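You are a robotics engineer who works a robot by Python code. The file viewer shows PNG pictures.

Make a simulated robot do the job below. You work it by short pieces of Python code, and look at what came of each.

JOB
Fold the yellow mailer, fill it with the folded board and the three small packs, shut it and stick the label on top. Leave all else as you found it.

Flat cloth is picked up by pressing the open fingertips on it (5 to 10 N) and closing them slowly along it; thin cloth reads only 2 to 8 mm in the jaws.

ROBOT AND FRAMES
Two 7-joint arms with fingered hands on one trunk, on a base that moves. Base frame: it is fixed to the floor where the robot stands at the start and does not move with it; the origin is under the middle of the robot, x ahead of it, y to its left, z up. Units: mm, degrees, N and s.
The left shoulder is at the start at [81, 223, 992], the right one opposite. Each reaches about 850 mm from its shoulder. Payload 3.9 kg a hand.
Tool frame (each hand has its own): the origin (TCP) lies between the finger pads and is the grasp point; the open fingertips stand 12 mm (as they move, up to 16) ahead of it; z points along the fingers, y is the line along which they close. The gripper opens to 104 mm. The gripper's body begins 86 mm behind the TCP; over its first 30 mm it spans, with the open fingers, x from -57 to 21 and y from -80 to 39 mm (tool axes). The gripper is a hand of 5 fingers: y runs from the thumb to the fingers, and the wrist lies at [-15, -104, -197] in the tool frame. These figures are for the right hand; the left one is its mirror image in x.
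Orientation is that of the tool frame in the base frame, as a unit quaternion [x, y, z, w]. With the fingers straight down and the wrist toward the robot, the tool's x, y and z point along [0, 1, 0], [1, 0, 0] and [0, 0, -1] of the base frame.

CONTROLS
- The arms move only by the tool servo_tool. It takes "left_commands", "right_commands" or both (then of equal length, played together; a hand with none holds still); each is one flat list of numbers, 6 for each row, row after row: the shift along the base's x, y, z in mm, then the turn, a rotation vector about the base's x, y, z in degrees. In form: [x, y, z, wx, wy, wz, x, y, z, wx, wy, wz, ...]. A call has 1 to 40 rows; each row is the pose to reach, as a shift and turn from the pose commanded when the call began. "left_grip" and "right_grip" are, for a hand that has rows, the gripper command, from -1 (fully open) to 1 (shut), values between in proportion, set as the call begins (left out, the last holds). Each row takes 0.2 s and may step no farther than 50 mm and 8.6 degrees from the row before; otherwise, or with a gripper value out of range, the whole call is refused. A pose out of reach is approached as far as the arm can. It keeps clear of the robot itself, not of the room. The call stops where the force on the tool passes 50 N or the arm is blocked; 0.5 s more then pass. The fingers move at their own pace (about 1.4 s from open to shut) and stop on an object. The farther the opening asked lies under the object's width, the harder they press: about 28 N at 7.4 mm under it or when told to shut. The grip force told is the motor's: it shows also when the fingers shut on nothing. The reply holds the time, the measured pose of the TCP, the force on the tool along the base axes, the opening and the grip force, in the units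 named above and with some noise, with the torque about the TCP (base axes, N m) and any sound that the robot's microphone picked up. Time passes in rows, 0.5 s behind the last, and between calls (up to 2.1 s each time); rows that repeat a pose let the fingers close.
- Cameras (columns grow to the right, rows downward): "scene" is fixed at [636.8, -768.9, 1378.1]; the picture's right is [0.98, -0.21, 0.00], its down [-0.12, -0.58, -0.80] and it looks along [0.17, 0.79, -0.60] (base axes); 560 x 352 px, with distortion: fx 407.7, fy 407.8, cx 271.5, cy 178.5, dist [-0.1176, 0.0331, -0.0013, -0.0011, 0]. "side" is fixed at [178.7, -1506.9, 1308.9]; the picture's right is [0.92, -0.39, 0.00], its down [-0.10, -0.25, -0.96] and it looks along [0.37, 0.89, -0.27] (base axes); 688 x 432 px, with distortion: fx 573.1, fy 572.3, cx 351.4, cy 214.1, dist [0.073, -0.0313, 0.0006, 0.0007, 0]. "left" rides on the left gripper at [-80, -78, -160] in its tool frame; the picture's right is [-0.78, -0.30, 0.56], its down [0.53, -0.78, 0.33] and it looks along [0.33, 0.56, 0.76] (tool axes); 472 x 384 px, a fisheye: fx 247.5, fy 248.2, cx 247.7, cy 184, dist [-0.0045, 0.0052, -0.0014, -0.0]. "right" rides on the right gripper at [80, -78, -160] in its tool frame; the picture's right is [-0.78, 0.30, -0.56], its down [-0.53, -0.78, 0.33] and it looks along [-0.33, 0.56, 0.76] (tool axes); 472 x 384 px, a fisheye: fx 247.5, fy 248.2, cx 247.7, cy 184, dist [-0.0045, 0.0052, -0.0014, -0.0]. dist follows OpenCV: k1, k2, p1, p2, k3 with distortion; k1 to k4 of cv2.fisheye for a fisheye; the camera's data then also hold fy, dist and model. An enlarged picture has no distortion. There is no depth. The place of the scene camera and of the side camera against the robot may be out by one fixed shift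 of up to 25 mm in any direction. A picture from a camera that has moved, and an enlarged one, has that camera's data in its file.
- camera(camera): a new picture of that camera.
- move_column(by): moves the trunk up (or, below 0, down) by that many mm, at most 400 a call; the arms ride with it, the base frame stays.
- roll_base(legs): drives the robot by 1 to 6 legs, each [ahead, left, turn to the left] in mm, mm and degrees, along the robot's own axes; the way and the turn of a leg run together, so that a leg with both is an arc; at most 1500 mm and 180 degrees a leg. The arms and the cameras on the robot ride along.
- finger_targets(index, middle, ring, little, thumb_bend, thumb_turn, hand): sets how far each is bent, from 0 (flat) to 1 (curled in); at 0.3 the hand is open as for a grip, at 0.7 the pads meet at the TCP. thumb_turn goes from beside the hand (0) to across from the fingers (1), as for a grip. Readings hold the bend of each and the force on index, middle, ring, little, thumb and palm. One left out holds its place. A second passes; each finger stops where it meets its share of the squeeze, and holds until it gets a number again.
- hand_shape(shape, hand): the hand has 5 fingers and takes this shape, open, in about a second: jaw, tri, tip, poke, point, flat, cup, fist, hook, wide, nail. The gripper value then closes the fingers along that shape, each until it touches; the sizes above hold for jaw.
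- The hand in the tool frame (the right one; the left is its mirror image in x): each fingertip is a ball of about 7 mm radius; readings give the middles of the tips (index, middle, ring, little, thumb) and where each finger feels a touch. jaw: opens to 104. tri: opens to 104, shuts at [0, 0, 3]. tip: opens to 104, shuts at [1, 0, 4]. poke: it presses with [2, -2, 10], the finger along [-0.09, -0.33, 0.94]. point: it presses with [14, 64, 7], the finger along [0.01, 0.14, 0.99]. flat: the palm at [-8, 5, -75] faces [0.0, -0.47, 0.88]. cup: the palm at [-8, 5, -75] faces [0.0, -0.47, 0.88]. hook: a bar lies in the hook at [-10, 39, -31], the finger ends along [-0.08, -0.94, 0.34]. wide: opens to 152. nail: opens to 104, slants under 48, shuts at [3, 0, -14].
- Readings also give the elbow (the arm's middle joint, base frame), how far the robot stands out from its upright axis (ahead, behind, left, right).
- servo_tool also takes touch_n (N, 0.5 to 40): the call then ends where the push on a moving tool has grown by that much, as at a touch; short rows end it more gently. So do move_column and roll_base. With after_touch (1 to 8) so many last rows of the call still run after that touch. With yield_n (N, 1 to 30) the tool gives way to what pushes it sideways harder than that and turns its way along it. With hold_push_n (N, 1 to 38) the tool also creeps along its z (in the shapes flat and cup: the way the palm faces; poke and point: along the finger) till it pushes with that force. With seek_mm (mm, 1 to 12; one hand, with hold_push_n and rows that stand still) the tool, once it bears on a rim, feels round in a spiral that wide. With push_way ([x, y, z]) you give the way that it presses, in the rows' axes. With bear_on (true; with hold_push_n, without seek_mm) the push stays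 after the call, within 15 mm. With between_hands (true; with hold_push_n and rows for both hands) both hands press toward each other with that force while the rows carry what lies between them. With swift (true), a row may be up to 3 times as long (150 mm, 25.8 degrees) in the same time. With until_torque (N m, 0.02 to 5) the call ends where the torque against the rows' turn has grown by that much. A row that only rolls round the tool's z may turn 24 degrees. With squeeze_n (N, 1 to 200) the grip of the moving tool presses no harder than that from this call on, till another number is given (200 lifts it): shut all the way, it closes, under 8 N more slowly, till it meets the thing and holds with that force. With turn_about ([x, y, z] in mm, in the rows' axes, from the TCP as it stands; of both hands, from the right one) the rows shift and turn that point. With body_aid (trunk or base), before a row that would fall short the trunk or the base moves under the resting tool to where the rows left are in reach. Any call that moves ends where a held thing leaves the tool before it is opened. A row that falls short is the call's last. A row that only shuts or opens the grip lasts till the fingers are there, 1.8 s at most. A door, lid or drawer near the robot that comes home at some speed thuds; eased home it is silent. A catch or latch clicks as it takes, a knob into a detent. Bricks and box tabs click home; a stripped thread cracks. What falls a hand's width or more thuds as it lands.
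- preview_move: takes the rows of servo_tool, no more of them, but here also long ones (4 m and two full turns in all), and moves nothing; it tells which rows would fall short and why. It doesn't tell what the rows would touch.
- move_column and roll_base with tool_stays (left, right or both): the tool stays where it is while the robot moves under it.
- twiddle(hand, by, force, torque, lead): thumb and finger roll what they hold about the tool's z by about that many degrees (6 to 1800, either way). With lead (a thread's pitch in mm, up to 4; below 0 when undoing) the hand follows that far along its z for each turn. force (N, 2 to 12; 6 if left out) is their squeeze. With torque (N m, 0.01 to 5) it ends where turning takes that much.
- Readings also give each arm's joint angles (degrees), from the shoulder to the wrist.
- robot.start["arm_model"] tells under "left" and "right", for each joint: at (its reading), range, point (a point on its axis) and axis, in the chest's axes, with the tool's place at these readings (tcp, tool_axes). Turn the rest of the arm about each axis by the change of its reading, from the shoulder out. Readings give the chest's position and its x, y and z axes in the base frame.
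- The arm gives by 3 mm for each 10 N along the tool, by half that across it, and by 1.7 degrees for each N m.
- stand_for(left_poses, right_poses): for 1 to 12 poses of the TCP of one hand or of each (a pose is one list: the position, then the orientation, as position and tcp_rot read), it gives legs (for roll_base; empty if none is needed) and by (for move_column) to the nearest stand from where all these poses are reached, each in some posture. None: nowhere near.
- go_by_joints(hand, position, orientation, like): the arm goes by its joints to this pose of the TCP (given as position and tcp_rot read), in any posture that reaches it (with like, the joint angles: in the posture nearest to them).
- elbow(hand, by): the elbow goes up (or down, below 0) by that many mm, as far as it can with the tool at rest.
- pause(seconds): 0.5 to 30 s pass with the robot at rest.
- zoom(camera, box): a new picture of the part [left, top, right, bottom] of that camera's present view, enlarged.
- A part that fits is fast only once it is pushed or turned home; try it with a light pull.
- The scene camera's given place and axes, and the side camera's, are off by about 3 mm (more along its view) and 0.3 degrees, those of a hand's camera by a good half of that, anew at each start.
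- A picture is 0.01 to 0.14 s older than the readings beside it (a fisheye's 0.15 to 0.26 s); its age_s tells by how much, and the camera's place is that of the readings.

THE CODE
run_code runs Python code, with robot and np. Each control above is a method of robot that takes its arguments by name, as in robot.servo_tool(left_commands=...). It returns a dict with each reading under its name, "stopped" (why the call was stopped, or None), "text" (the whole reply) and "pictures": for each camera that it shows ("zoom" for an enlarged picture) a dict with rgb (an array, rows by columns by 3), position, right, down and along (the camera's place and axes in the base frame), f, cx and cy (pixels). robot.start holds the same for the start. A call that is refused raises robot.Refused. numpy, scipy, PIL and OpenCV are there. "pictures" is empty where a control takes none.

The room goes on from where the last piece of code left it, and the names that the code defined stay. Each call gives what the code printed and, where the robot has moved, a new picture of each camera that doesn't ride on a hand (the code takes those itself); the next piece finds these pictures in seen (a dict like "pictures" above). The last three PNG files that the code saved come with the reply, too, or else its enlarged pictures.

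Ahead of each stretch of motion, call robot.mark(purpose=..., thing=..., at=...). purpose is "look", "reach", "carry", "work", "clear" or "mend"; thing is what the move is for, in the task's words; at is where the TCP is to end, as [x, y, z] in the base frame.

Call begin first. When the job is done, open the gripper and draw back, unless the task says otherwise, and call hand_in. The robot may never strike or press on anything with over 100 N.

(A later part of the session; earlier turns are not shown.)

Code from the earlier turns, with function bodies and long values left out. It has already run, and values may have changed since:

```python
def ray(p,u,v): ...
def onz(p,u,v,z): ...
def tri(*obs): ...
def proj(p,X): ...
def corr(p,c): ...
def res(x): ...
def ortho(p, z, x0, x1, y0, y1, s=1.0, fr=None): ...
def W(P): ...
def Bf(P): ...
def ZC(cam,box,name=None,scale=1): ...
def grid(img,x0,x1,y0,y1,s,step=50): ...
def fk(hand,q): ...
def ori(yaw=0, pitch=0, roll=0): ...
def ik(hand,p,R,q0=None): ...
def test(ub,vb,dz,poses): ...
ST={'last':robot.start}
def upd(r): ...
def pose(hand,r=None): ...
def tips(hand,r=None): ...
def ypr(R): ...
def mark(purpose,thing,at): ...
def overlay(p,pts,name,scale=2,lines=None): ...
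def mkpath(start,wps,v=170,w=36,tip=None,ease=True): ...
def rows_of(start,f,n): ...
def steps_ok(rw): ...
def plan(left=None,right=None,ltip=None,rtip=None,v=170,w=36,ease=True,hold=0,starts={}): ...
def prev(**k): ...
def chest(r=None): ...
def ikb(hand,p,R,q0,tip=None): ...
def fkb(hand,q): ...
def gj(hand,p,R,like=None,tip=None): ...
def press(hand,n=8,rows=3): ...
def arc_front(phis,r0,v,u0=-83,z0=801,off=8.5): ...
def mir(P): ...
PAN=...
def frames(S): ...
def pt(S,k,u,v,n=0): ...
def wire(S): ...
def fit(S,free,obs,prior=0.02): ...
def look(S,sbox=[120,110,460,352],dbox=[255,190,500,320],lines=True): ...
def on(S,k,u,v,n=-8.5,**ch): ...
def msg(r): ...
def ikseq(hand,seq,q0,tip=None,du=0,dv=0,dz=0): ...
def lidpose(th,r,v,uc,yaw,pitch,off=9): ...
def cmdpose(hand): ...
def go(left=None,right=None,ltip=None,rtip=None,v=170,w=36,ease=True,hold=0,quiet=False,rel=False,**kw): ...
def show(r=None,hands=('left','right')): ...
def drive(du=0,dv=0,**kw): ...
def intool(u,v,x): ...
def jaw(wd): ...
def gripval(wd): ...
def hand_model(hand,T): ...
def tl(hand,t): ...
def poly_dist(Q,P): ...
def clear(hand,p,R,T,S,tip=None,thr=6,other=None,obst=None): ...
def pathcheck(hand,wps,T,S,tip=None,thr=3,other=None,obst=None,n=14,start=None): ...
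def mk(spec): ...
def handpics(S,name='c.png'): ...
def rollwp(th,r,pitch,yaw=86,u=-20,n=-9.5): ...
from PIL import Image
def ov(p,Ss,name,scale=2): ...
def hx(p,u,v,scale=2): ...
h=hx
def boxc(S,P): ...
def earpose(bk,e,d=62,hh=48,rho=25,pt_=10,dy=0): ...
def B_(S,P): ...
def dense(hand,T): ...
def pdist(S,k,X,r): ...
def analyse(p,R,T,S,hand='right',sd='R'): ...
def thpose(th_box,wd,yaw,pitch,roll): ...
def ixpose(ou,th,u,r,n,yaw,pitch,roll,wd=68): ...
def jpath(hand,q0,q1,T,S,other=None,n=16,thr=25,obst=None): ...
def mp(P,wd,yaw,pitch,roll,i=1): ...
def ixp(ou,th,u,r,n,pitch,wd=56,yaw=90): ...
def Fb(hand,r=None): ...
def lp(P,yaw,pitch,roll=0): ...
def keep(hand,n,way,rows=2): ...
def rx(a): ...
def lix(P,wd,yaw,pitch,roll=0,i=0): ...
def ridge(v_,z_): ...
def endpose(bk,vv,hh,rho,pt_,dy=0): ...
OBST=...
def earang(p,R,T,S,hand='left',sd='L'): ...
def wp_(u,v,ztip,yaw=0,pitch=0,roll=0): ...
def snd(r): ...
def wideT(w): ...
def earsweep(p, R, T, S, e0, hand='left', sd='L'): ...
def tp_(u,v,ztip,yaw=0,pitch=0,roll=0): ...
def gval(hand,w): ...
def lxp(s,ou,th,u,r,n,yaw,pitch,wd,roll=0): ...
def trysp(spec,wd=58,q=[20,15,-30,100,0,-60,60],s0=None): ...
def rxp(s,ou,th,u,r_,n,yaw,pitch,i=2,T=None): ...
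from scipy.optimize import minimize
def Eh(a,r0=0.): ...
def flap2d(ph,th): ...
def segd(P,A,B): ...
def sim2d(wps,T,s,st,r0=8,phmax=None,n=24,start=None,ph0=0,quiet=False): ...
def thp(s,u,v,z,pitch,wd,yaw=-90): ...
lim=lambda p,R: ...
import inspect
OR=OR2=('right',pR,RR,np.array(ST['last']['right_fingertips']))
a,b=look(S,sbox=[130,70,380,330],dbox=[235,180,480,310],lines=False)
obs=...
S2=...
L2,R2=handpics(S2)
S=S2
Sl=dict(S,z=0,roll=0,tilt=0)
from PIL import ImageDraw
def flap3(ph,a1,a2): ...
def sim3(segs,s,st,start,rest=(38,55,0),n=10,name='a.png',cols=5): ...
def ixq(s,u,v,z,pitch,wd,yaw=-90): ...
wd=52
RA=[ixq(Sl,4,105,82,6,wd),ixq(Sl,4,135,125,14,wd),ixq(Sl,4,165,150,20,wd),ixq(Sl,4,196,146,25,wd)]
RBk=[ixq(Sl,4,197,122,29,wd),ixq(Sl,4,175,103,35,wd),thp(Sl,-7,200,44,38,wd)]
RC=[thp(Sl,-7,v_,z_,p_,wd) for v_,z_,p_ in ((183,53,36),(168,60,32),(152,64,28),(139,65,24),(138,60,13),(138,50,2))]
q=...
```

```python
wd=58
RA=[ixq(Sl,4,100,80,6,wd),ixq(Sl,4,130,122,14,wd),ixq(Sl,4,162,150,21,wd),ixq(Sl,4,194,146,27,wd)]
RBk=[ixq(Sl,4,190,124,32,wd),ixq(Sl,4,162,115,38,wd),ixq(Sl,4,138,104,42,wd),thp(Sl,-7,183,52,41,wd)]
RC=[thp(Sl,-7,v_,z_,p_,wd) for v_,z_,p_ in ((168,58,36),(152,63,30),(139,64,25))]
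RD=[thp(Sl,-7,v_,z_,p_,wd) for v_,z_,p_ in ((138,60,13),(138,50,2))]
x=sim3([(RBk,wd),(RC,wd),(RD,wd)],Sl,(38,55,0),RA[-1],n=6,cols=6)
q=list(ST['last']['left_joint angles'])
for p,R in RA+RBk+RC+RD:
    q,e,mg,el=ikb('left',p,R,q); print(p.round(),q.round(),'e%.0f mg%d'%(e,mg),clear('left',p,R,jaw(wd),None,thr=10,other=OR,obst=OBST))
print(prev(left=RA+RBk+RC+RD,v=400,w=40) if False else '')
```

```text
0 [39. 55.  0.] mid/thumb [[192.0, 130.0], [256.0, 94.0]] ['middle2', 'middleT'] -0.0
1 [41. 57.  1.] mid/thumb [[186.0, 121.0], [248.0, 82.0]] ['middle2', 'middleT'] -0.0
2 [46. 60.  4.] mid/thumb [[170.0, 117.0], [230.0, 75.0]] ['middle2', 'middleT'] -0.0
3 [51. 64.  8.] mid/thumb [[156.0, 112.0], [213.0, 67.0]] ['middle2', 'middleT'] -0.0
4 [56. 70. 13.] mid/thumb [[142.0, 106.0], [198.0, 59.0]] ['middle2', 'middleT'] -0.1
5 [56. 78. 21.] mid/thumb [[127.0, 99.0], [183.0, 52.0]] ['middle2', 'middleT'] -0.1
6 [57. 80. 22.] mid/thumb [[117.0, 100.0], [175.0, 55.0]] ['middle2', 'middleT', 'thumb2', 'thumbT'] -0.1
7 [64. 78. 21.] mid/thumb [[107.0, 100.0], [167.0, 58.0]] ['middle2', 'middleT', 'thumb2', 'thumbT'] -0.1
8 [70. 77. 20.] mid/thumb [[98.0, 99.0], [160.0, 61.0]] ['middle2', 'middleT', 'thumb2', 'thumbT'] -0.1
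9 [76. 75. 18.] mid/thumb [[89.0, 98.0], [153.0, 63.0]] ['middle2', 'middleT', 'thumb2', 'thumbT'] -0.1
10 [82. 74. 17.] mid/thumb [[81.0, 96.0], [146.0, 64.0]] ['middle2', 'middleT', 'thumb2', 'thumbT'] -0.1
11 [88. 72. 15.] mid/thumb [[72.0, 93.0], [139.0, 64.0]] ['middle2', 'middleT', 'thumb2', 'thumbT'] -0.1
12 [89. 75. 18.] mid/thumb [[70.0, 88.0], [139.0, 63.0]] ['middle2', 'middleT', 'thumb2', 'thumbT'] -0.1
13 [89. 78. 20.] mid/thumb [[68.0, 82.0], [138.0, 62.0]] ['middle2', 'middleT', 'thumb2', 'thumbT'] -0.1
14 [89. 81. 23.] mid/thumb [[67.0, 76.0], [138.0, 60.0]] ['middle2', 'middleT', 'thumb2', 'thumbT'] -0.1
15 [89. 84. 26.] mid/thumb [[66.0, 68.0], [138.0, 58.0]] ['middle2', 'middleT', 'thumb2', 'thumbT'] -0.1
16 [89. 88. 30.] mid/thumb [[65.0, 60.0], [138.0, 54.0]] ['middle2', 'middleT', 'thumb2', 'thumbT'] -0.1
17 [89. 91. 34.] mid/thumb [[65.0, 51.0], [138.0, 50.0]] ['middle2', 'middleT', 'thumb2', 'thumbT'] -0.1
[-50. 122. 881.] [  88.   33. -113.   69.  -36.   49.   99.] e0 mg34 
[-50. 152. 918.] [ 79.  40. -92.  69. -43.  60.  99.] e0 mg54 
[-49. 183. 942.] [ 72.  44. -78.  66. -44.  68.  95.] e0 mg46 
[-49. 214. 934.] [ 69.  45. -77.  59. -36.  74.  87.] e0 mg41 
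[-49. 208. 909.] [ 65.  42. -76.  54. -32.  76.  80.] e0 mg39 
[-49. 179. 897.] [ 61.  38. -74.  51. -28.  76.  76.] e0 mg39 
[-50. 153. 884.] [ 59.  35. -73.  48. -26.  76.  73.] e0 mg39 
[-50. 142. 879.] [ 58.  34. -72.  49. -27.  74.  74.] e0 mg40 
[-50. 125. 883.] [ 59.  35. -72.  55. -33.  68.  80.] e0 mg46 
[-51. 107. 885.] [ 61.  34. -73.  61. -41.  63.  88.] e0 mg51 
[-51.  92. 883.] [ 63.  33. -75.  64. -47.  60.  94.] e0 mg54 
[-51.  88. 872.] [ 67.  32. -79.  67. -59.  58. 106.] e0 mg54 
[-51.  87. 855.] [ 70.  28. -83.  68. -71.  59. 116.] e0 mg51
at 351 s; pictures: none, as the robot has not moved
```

```python
mark('mend','left inner wall of the mailer',RA[-1][0])
r=go(left=RA,v=110,w=30)
St=dict(S,outL=39,rollL=55)
a,b=look(St,sbox=[130,70,380,330],dbox=[235,180,480,310])
L2,R2=handpics(St); show(r,['right'])
```

```text
t 353.4 stopped: None 
  left [-48.3 213.7 933.3] ypr [-91.5  29.4   0.3] F [ 0.5  0.1 -0.1] w 57.0 ff [0.0, 0.0, 0.0, 0.0, 0.1, 0.0] q [84, 44, -110, 58, -8, 71, 72]
     tips [[-55, 180, 949], [-38, 180, 948], [-22, 182, 951], [-6, 186, 963], [-48, 244, 912]]
t 353.4 stopped: None 
  right [ -34.1 -149.4  814.5] ypr [113.4   2.9   0.4] F [-4.3 -6.8 26.6] w 8.4 ff [24.5, 11.3, 5.0, 0.1, 25.0, 0.1] q [60, 15, -46, 35, 84, -93, -104]
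     tips [[-51, -127, 810], [-30, -127, 811], [-11, -128, 811], [-10, -90, 830], [-43, -147, 820]]
at 353 s; pictures: scene, side, a.png, b.png, c.png
```

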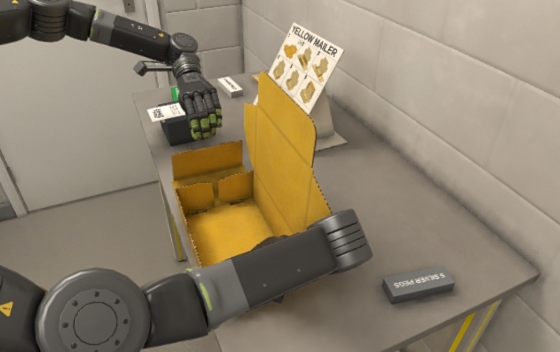

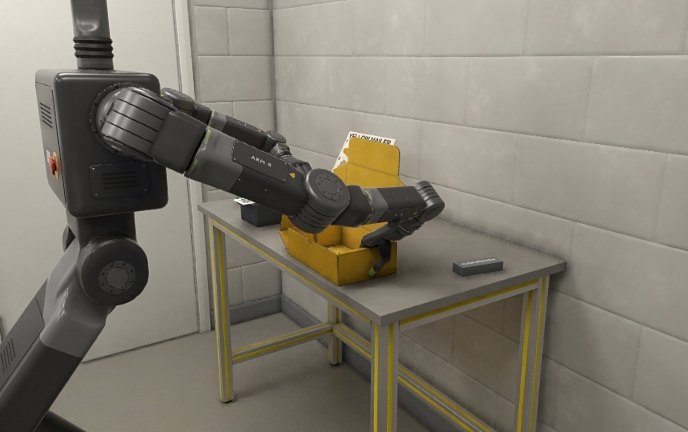

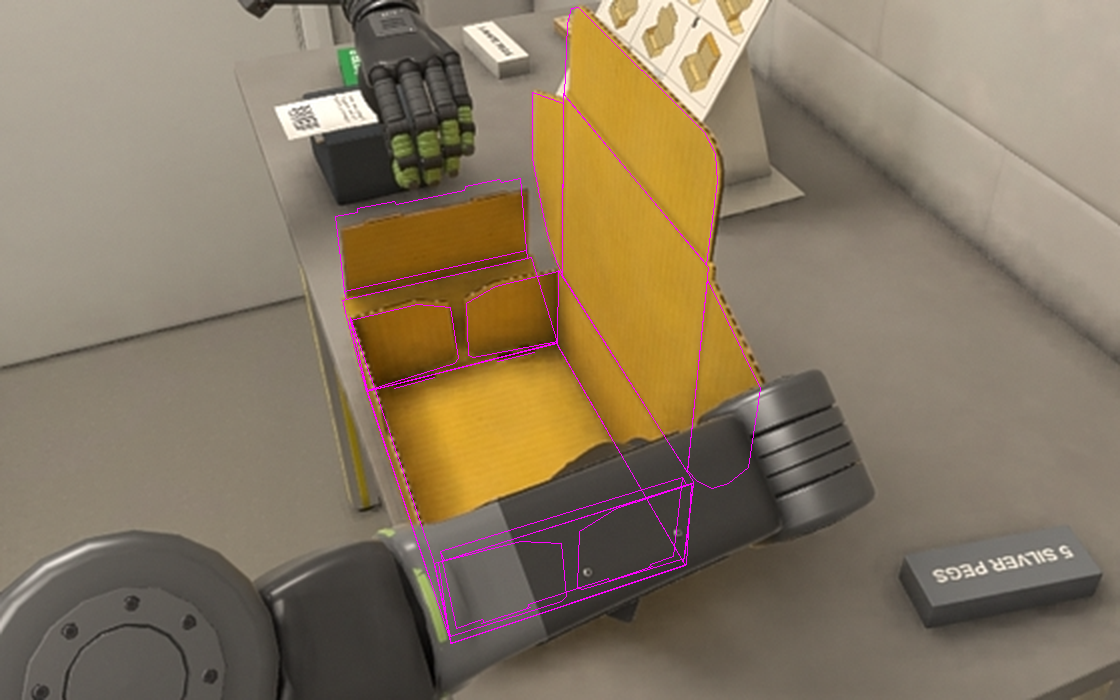

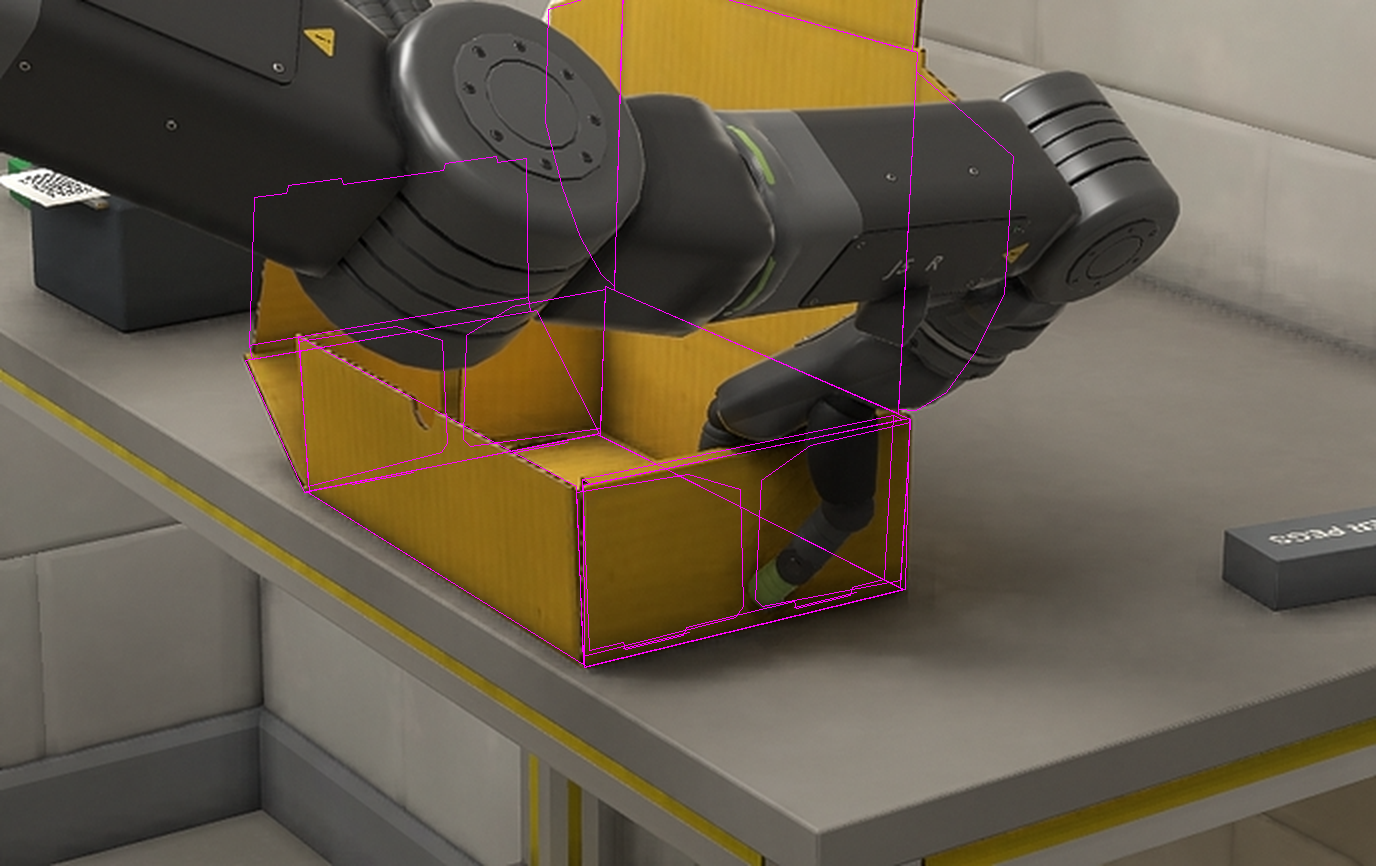

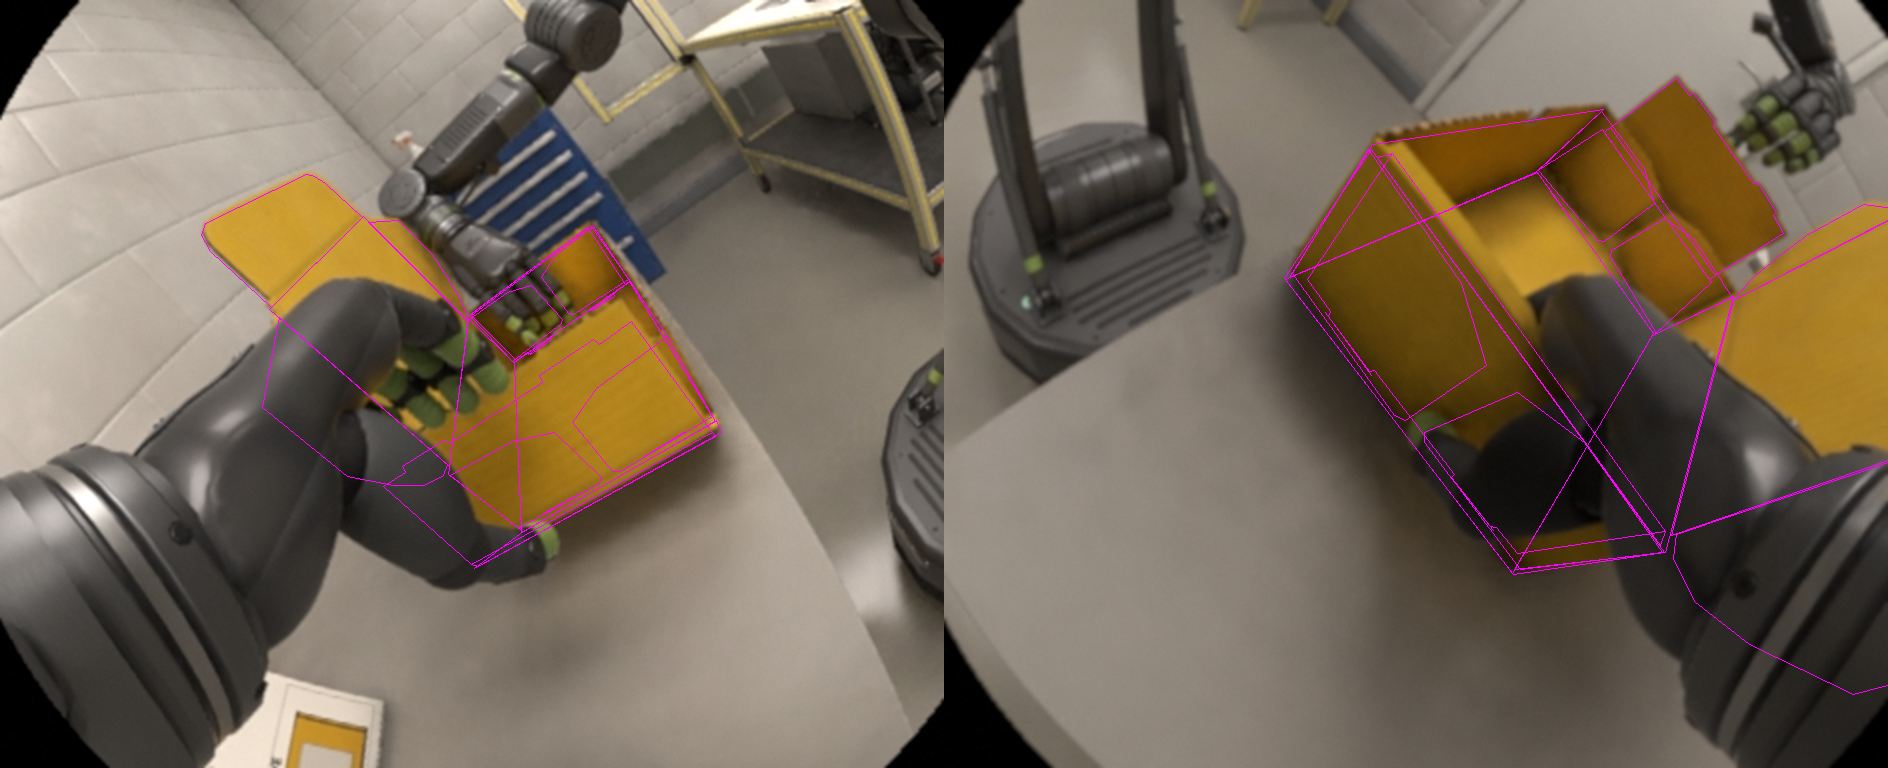

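```python
obs=[(h(a,340,226),'inL',(-76,289.5)),(h(a,526,190),'inL',(76,289.5)),(h(R2,1678-944,77),'inL',(-76,289.5)),(h(R2,1786-944,235),'inL',(76,289.5)),(h(L2,620,296),'inL',(-76,289.5)),(h(b,245,357),'outL',(-82.5,207)),(h(L2,719,428),'outL',(-82.5,207))]
St=fit(St,['outL','rollL'],obs)
print([boxc(S,pt(St,'inL',0,214+r_,0)).round().tolist() for r_ in (0,50,76)])
RBk=[ixq(Sl,4,177,122,34,wd),ixq(Sl,4,156,112,39,wd),ixq(Sl,4,138,103,42,wd),thp(Sl,-7,182,52,41,wd)]
mark('work','left inner wall of the mailer',RBk[-1][0])
r=go(left=RBk,v=80,w=25)
print(boxc(Sl,tips('left')).round())
St=dict(S,outL=55,rollL=100)
a,b=look(St,sbox=[130,70,380,330],dbox=[235,180,480,310])
L2,R2=handpics(St)
```

```text
rms 1.32 {'u': -45.7, 'v': -14.4, 'yaw': -1.0, 'front': 87.8, 'back': 87.5, 'lid': 0.5, 'z': -0.2, 'tuck': -2, 'wR': 1.6, 'ebR': 90, 'efR': 87.2, 'outR': 90, 'rollR': 180, 'ebL': 88, 'tilt': -0.0, 'roll': -0.2, 'efL': 88, 'outL': 42.7, 'rollL': 62.6}
[[-0.0, 188.0, 60.0], [-0.0, 175.0, 109.0], [-0.0, 168.0, 134.0]]
t 355.7 stopped: None 
  left [-50.  141.  880.7] ypr [-91.4  41.5   0.1] F [0.2 0.7 1.2] w 57.3 ff [0.0, 0.7, 0.0, 0.0, 0.0, 0.0] q [71, 35, -103, 50, 0, 72, 62]
     tips [[-57, 111, 903], [-39, 111, 902], [-24, 114, 905], [-7, 120, 915], [-50, 167, 853]]
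[[-13. 125. 102.]
 [  4. 126. 101.]
 [ 20. 129. 104.]
 [ 36. 135. 114.]
 [ -7. 181.  52.]]
at 356 s; pictures: scene, side, a.png, b.png, c.png
```

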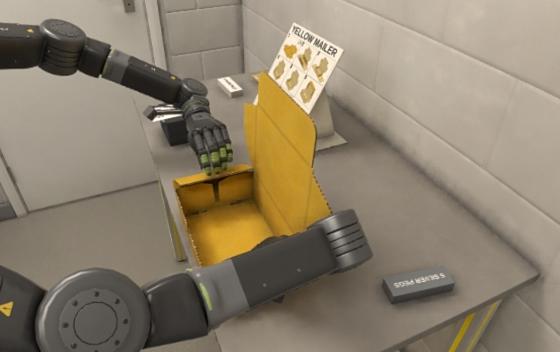

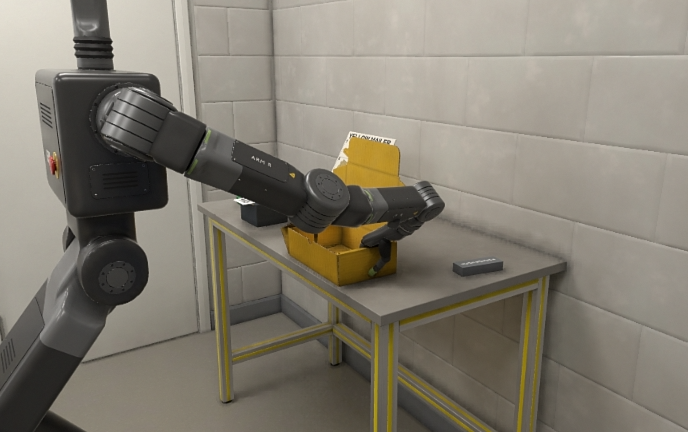

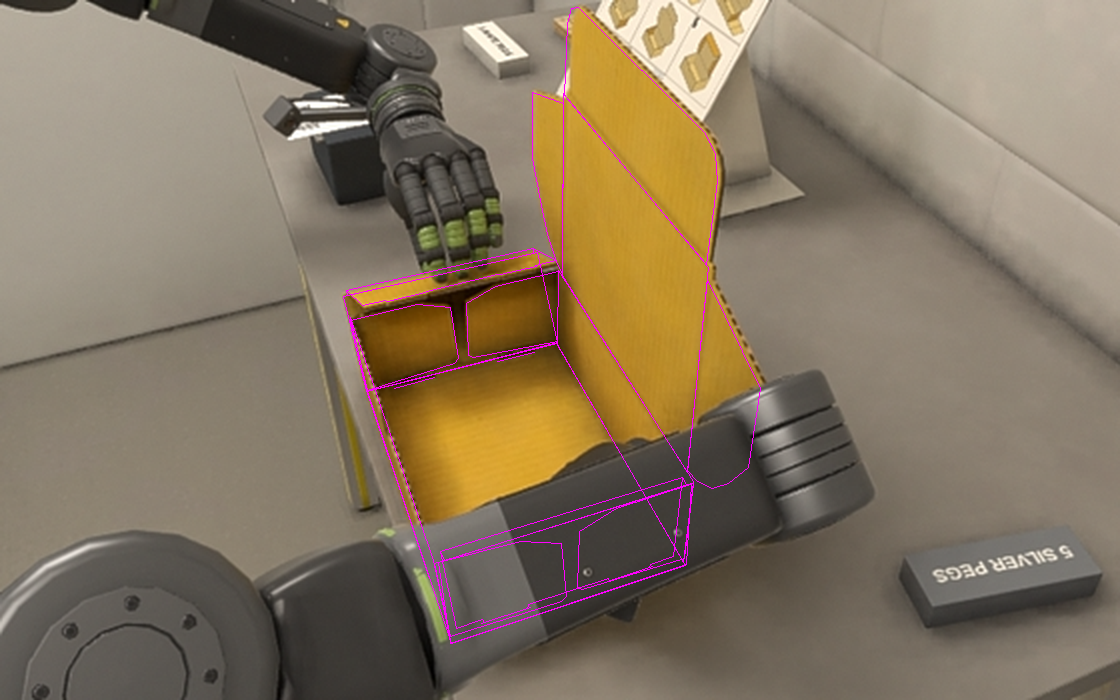

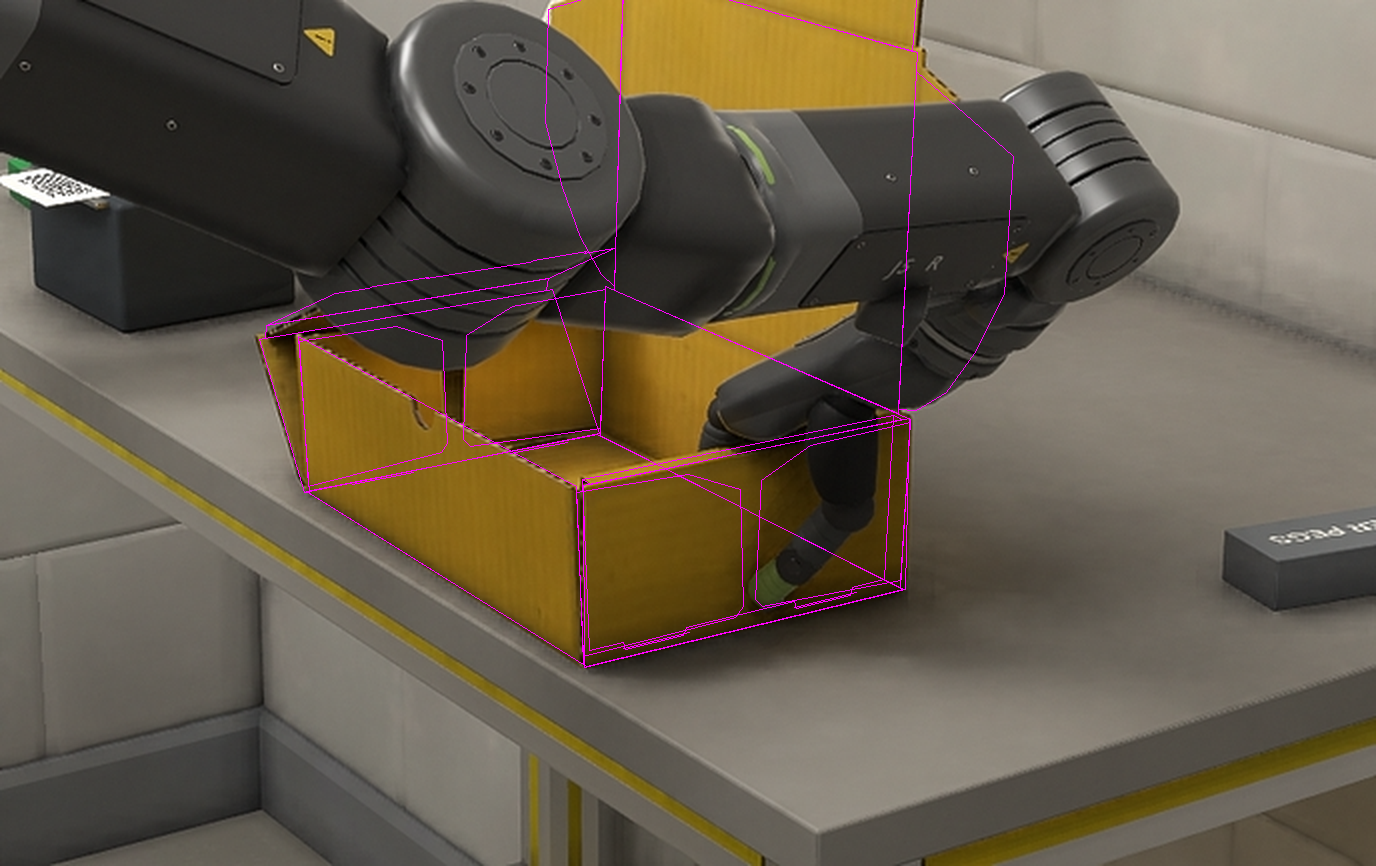

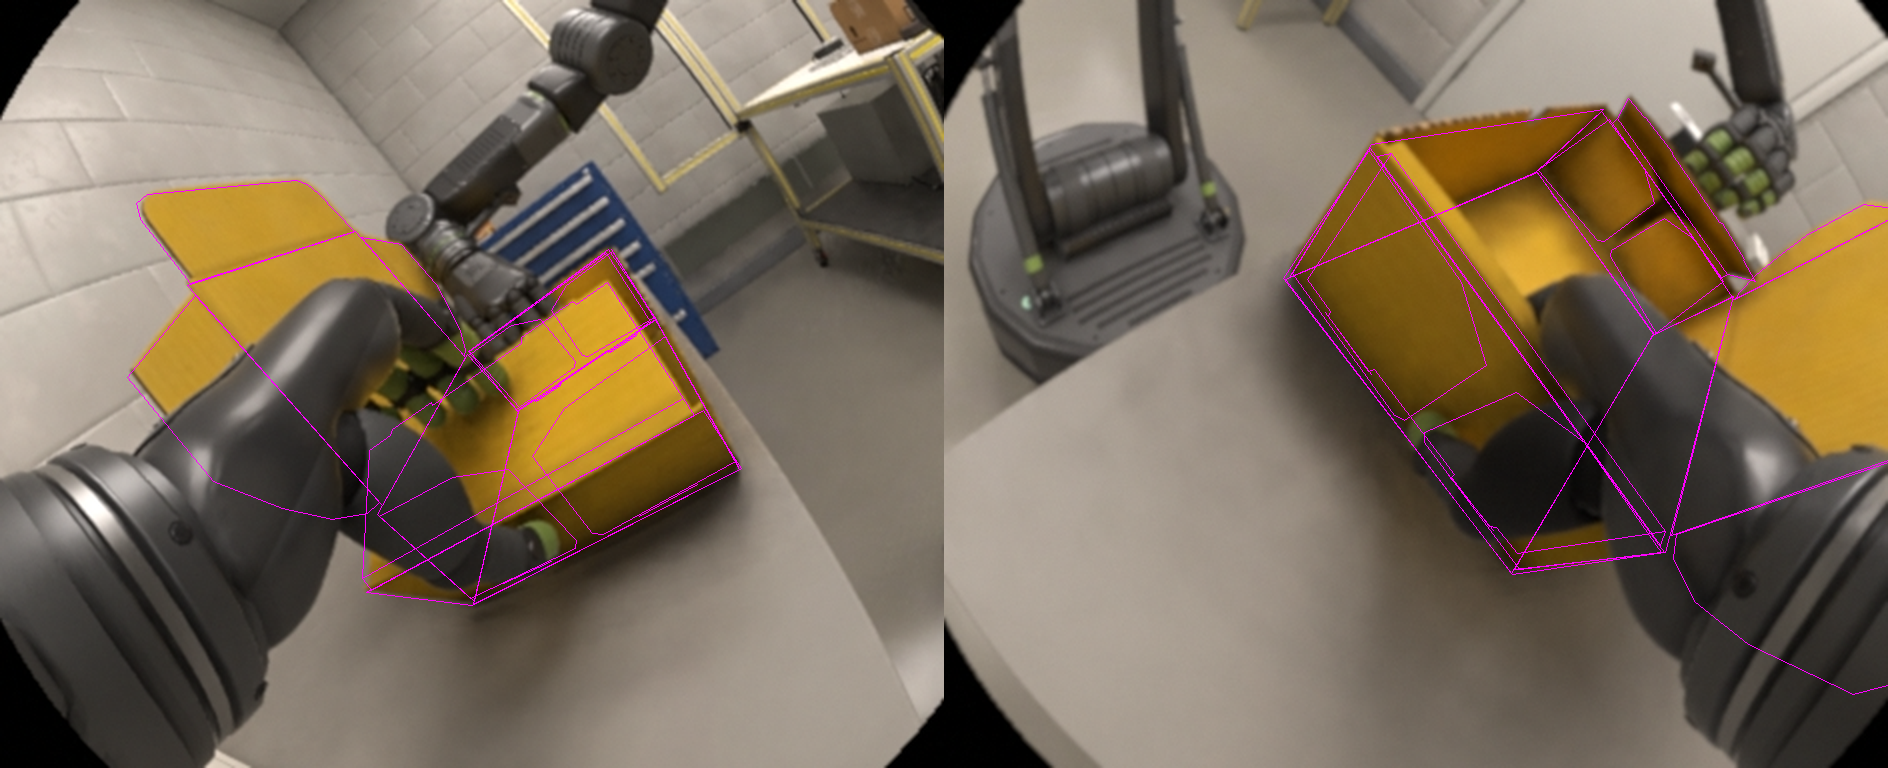

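```python
mark('work','left inner wall of the mailer',RD[-1][0])
r=go(left=RC+RD,v=65,w=22)
print(boxc(Sl,tips('left')).round())
St=dict(S,outL=89,rollL=125,efL=90,ebL=90)
a,b=look(St,sbox=[130,70,380,330],dbox=[235,180,480,310])
L2,R2=handpics(St)
```

```text
t 358.5 stopped: None 
  left [-51.6  86.9 856.5] ypr [-90.6   1.6  -0. ] F [0.4 0.6 1.3] w 55.7 ff [0.7, 1.5, 0.0, 0.0, 3.4, 0.1] q [95, 23, -130, 70, -23, 40, 95]
     tips [[-58, 54, 854], [-41, 52, 853], [-25, 57, 858], [-9, 55, 870], [-52, 124, 852]]
[[-13.  69.  53.]
 [  3.  66.  52.]
 [ 20.  72.  57.]
 [ 36.  70.  69.]
 [ -8. 138.  51.]]
at 359 s; pictures: scene, side, a.png, b.png, c.png
```

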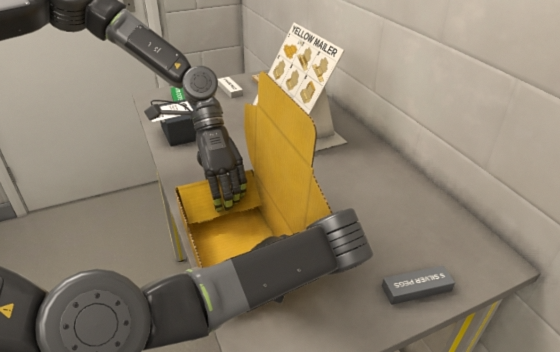

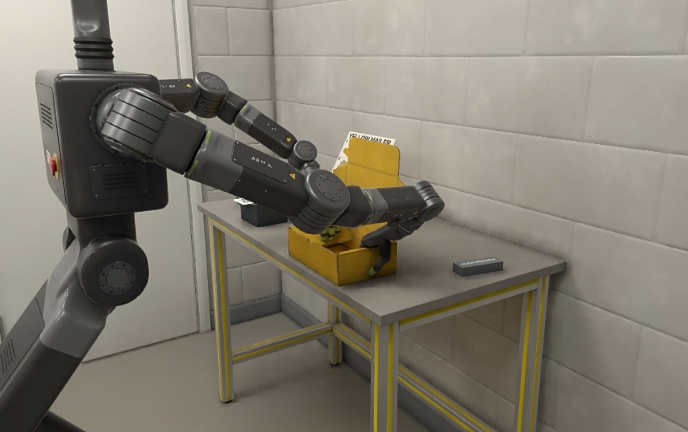

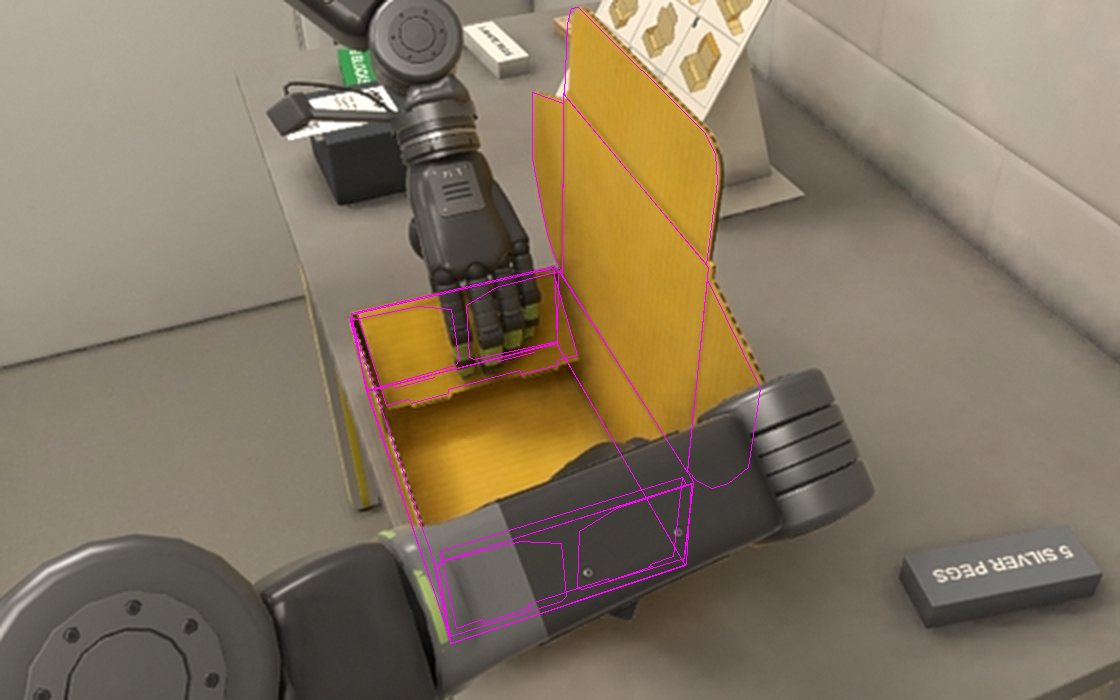

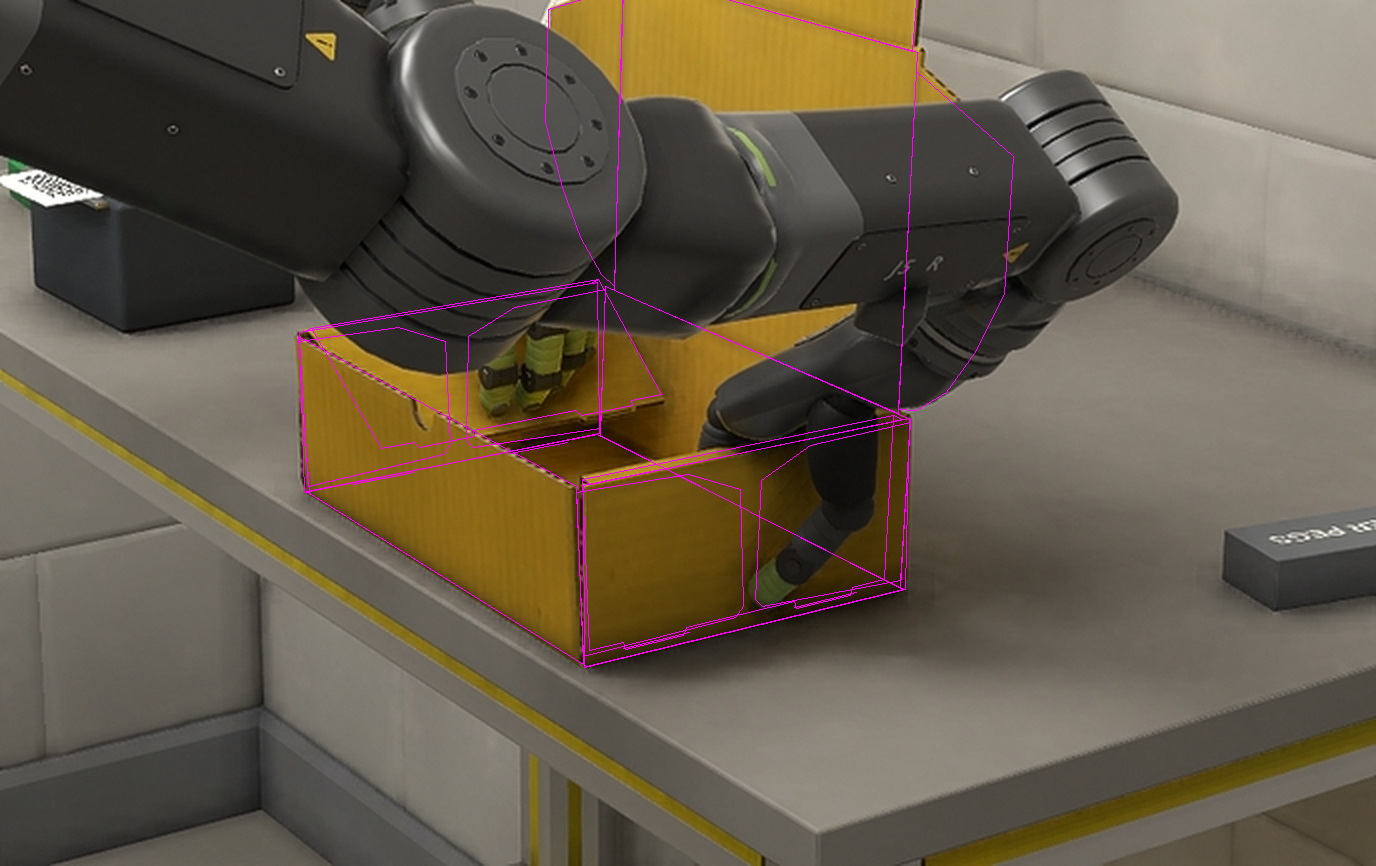

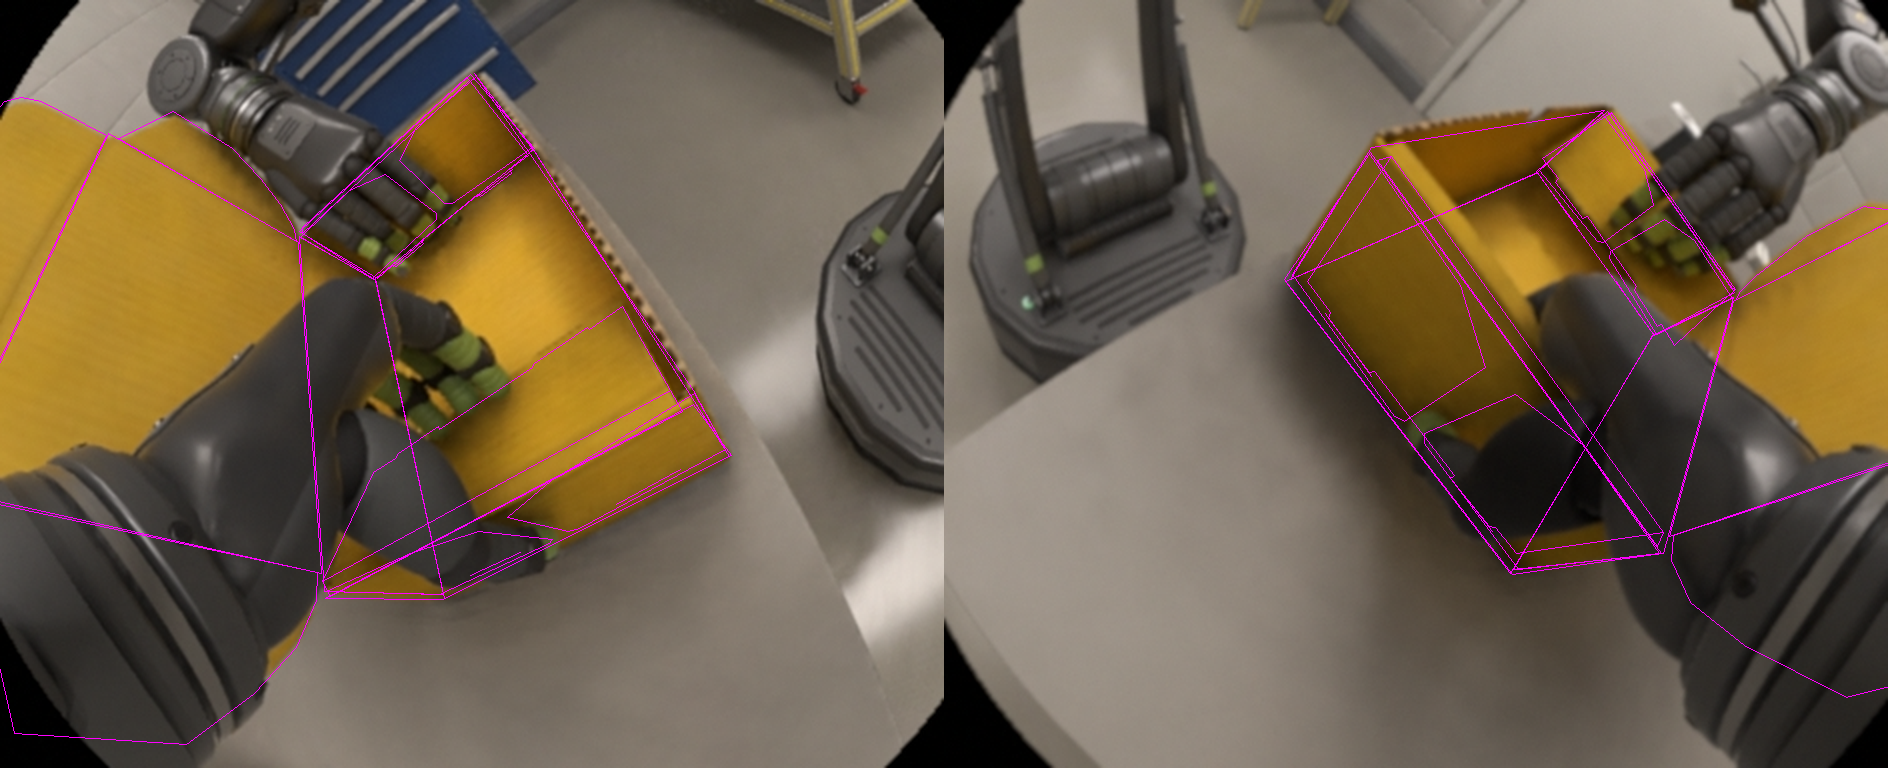

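```python
R_=ori(-90+S['yaw'],0)
mark('work','left inner wall of the mailer',B_(Sl,(-4,124.5,34)))
r=go(left=[(B_(Sl,(-6,115,42)),R_)],left_grip=gval('left',30),squeeze_n=12,v=60,w=20,ease=False,hold=1)
print(boxc(Sl,tips('left')).round())
if max(r['left_finger forces'])<9 and not r['stopped']:
    r=go(left=[(B_(Sl,(-6,125,34)),R_)],left_grip=1,squeeze_n=16,v=50,w=20,ease=False,hold=3)
    print(boxc(Sl,tips('left')).round())
St=dict(S,outL=90,rollL=175,efL=90,ebL=90)
a,b=look(St,sbox=[130,70,380,330],dbox=[235,180,480,310])
L2,R2=handpics(St); show(r,['right'])
```

```text
t 359.8 stopped: stopped in row 3 (left hand): the held thing left the tool; the commanded pose is now the measured one 
  left [-51.9 100.  842.6] ypr [-91.3   0.1  -0.2] F [ 1.3 -0.1  0.3] w 38.5 ff [1.6, 1.1, 0.0, 0.0, 2.3, 0.0] q [94, 23, -130, 68, -23, 41, 94]
     tips [[-58, 75, 838], [-41, 74, 839], [-26, 74, 843], [-9, 76, 854], [-52, 125, 841]]
[[-14.  89.  37.]
 [  3.  89.  38.]
 [ 19.  88.  42.]
 [ 35.  91.  53.]
 [ -8. 139.  40.]]
t 359.8 stopped: stopped in row 3 (left hand): the held thing left the tool; the commanded pose is now the measured one 
  right [ -34.  -149.3  814.4] ypr [113.4   2.9   0.4] F [-3.1 -6.  26.3] w 8.4 ff [25.1, 11.4, 5.4, 0.0, 25.0, 0.1] q [60, 15, -46, 35, 84, -94, -104]
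     tips [[-51, -127, 809], [-30, -128, 811], [-11, -127, 811], [-10, -90, 830], [-44, -147, 820]]
at 361 s; pictures: scene, side, a.png, b.png, c.png
```

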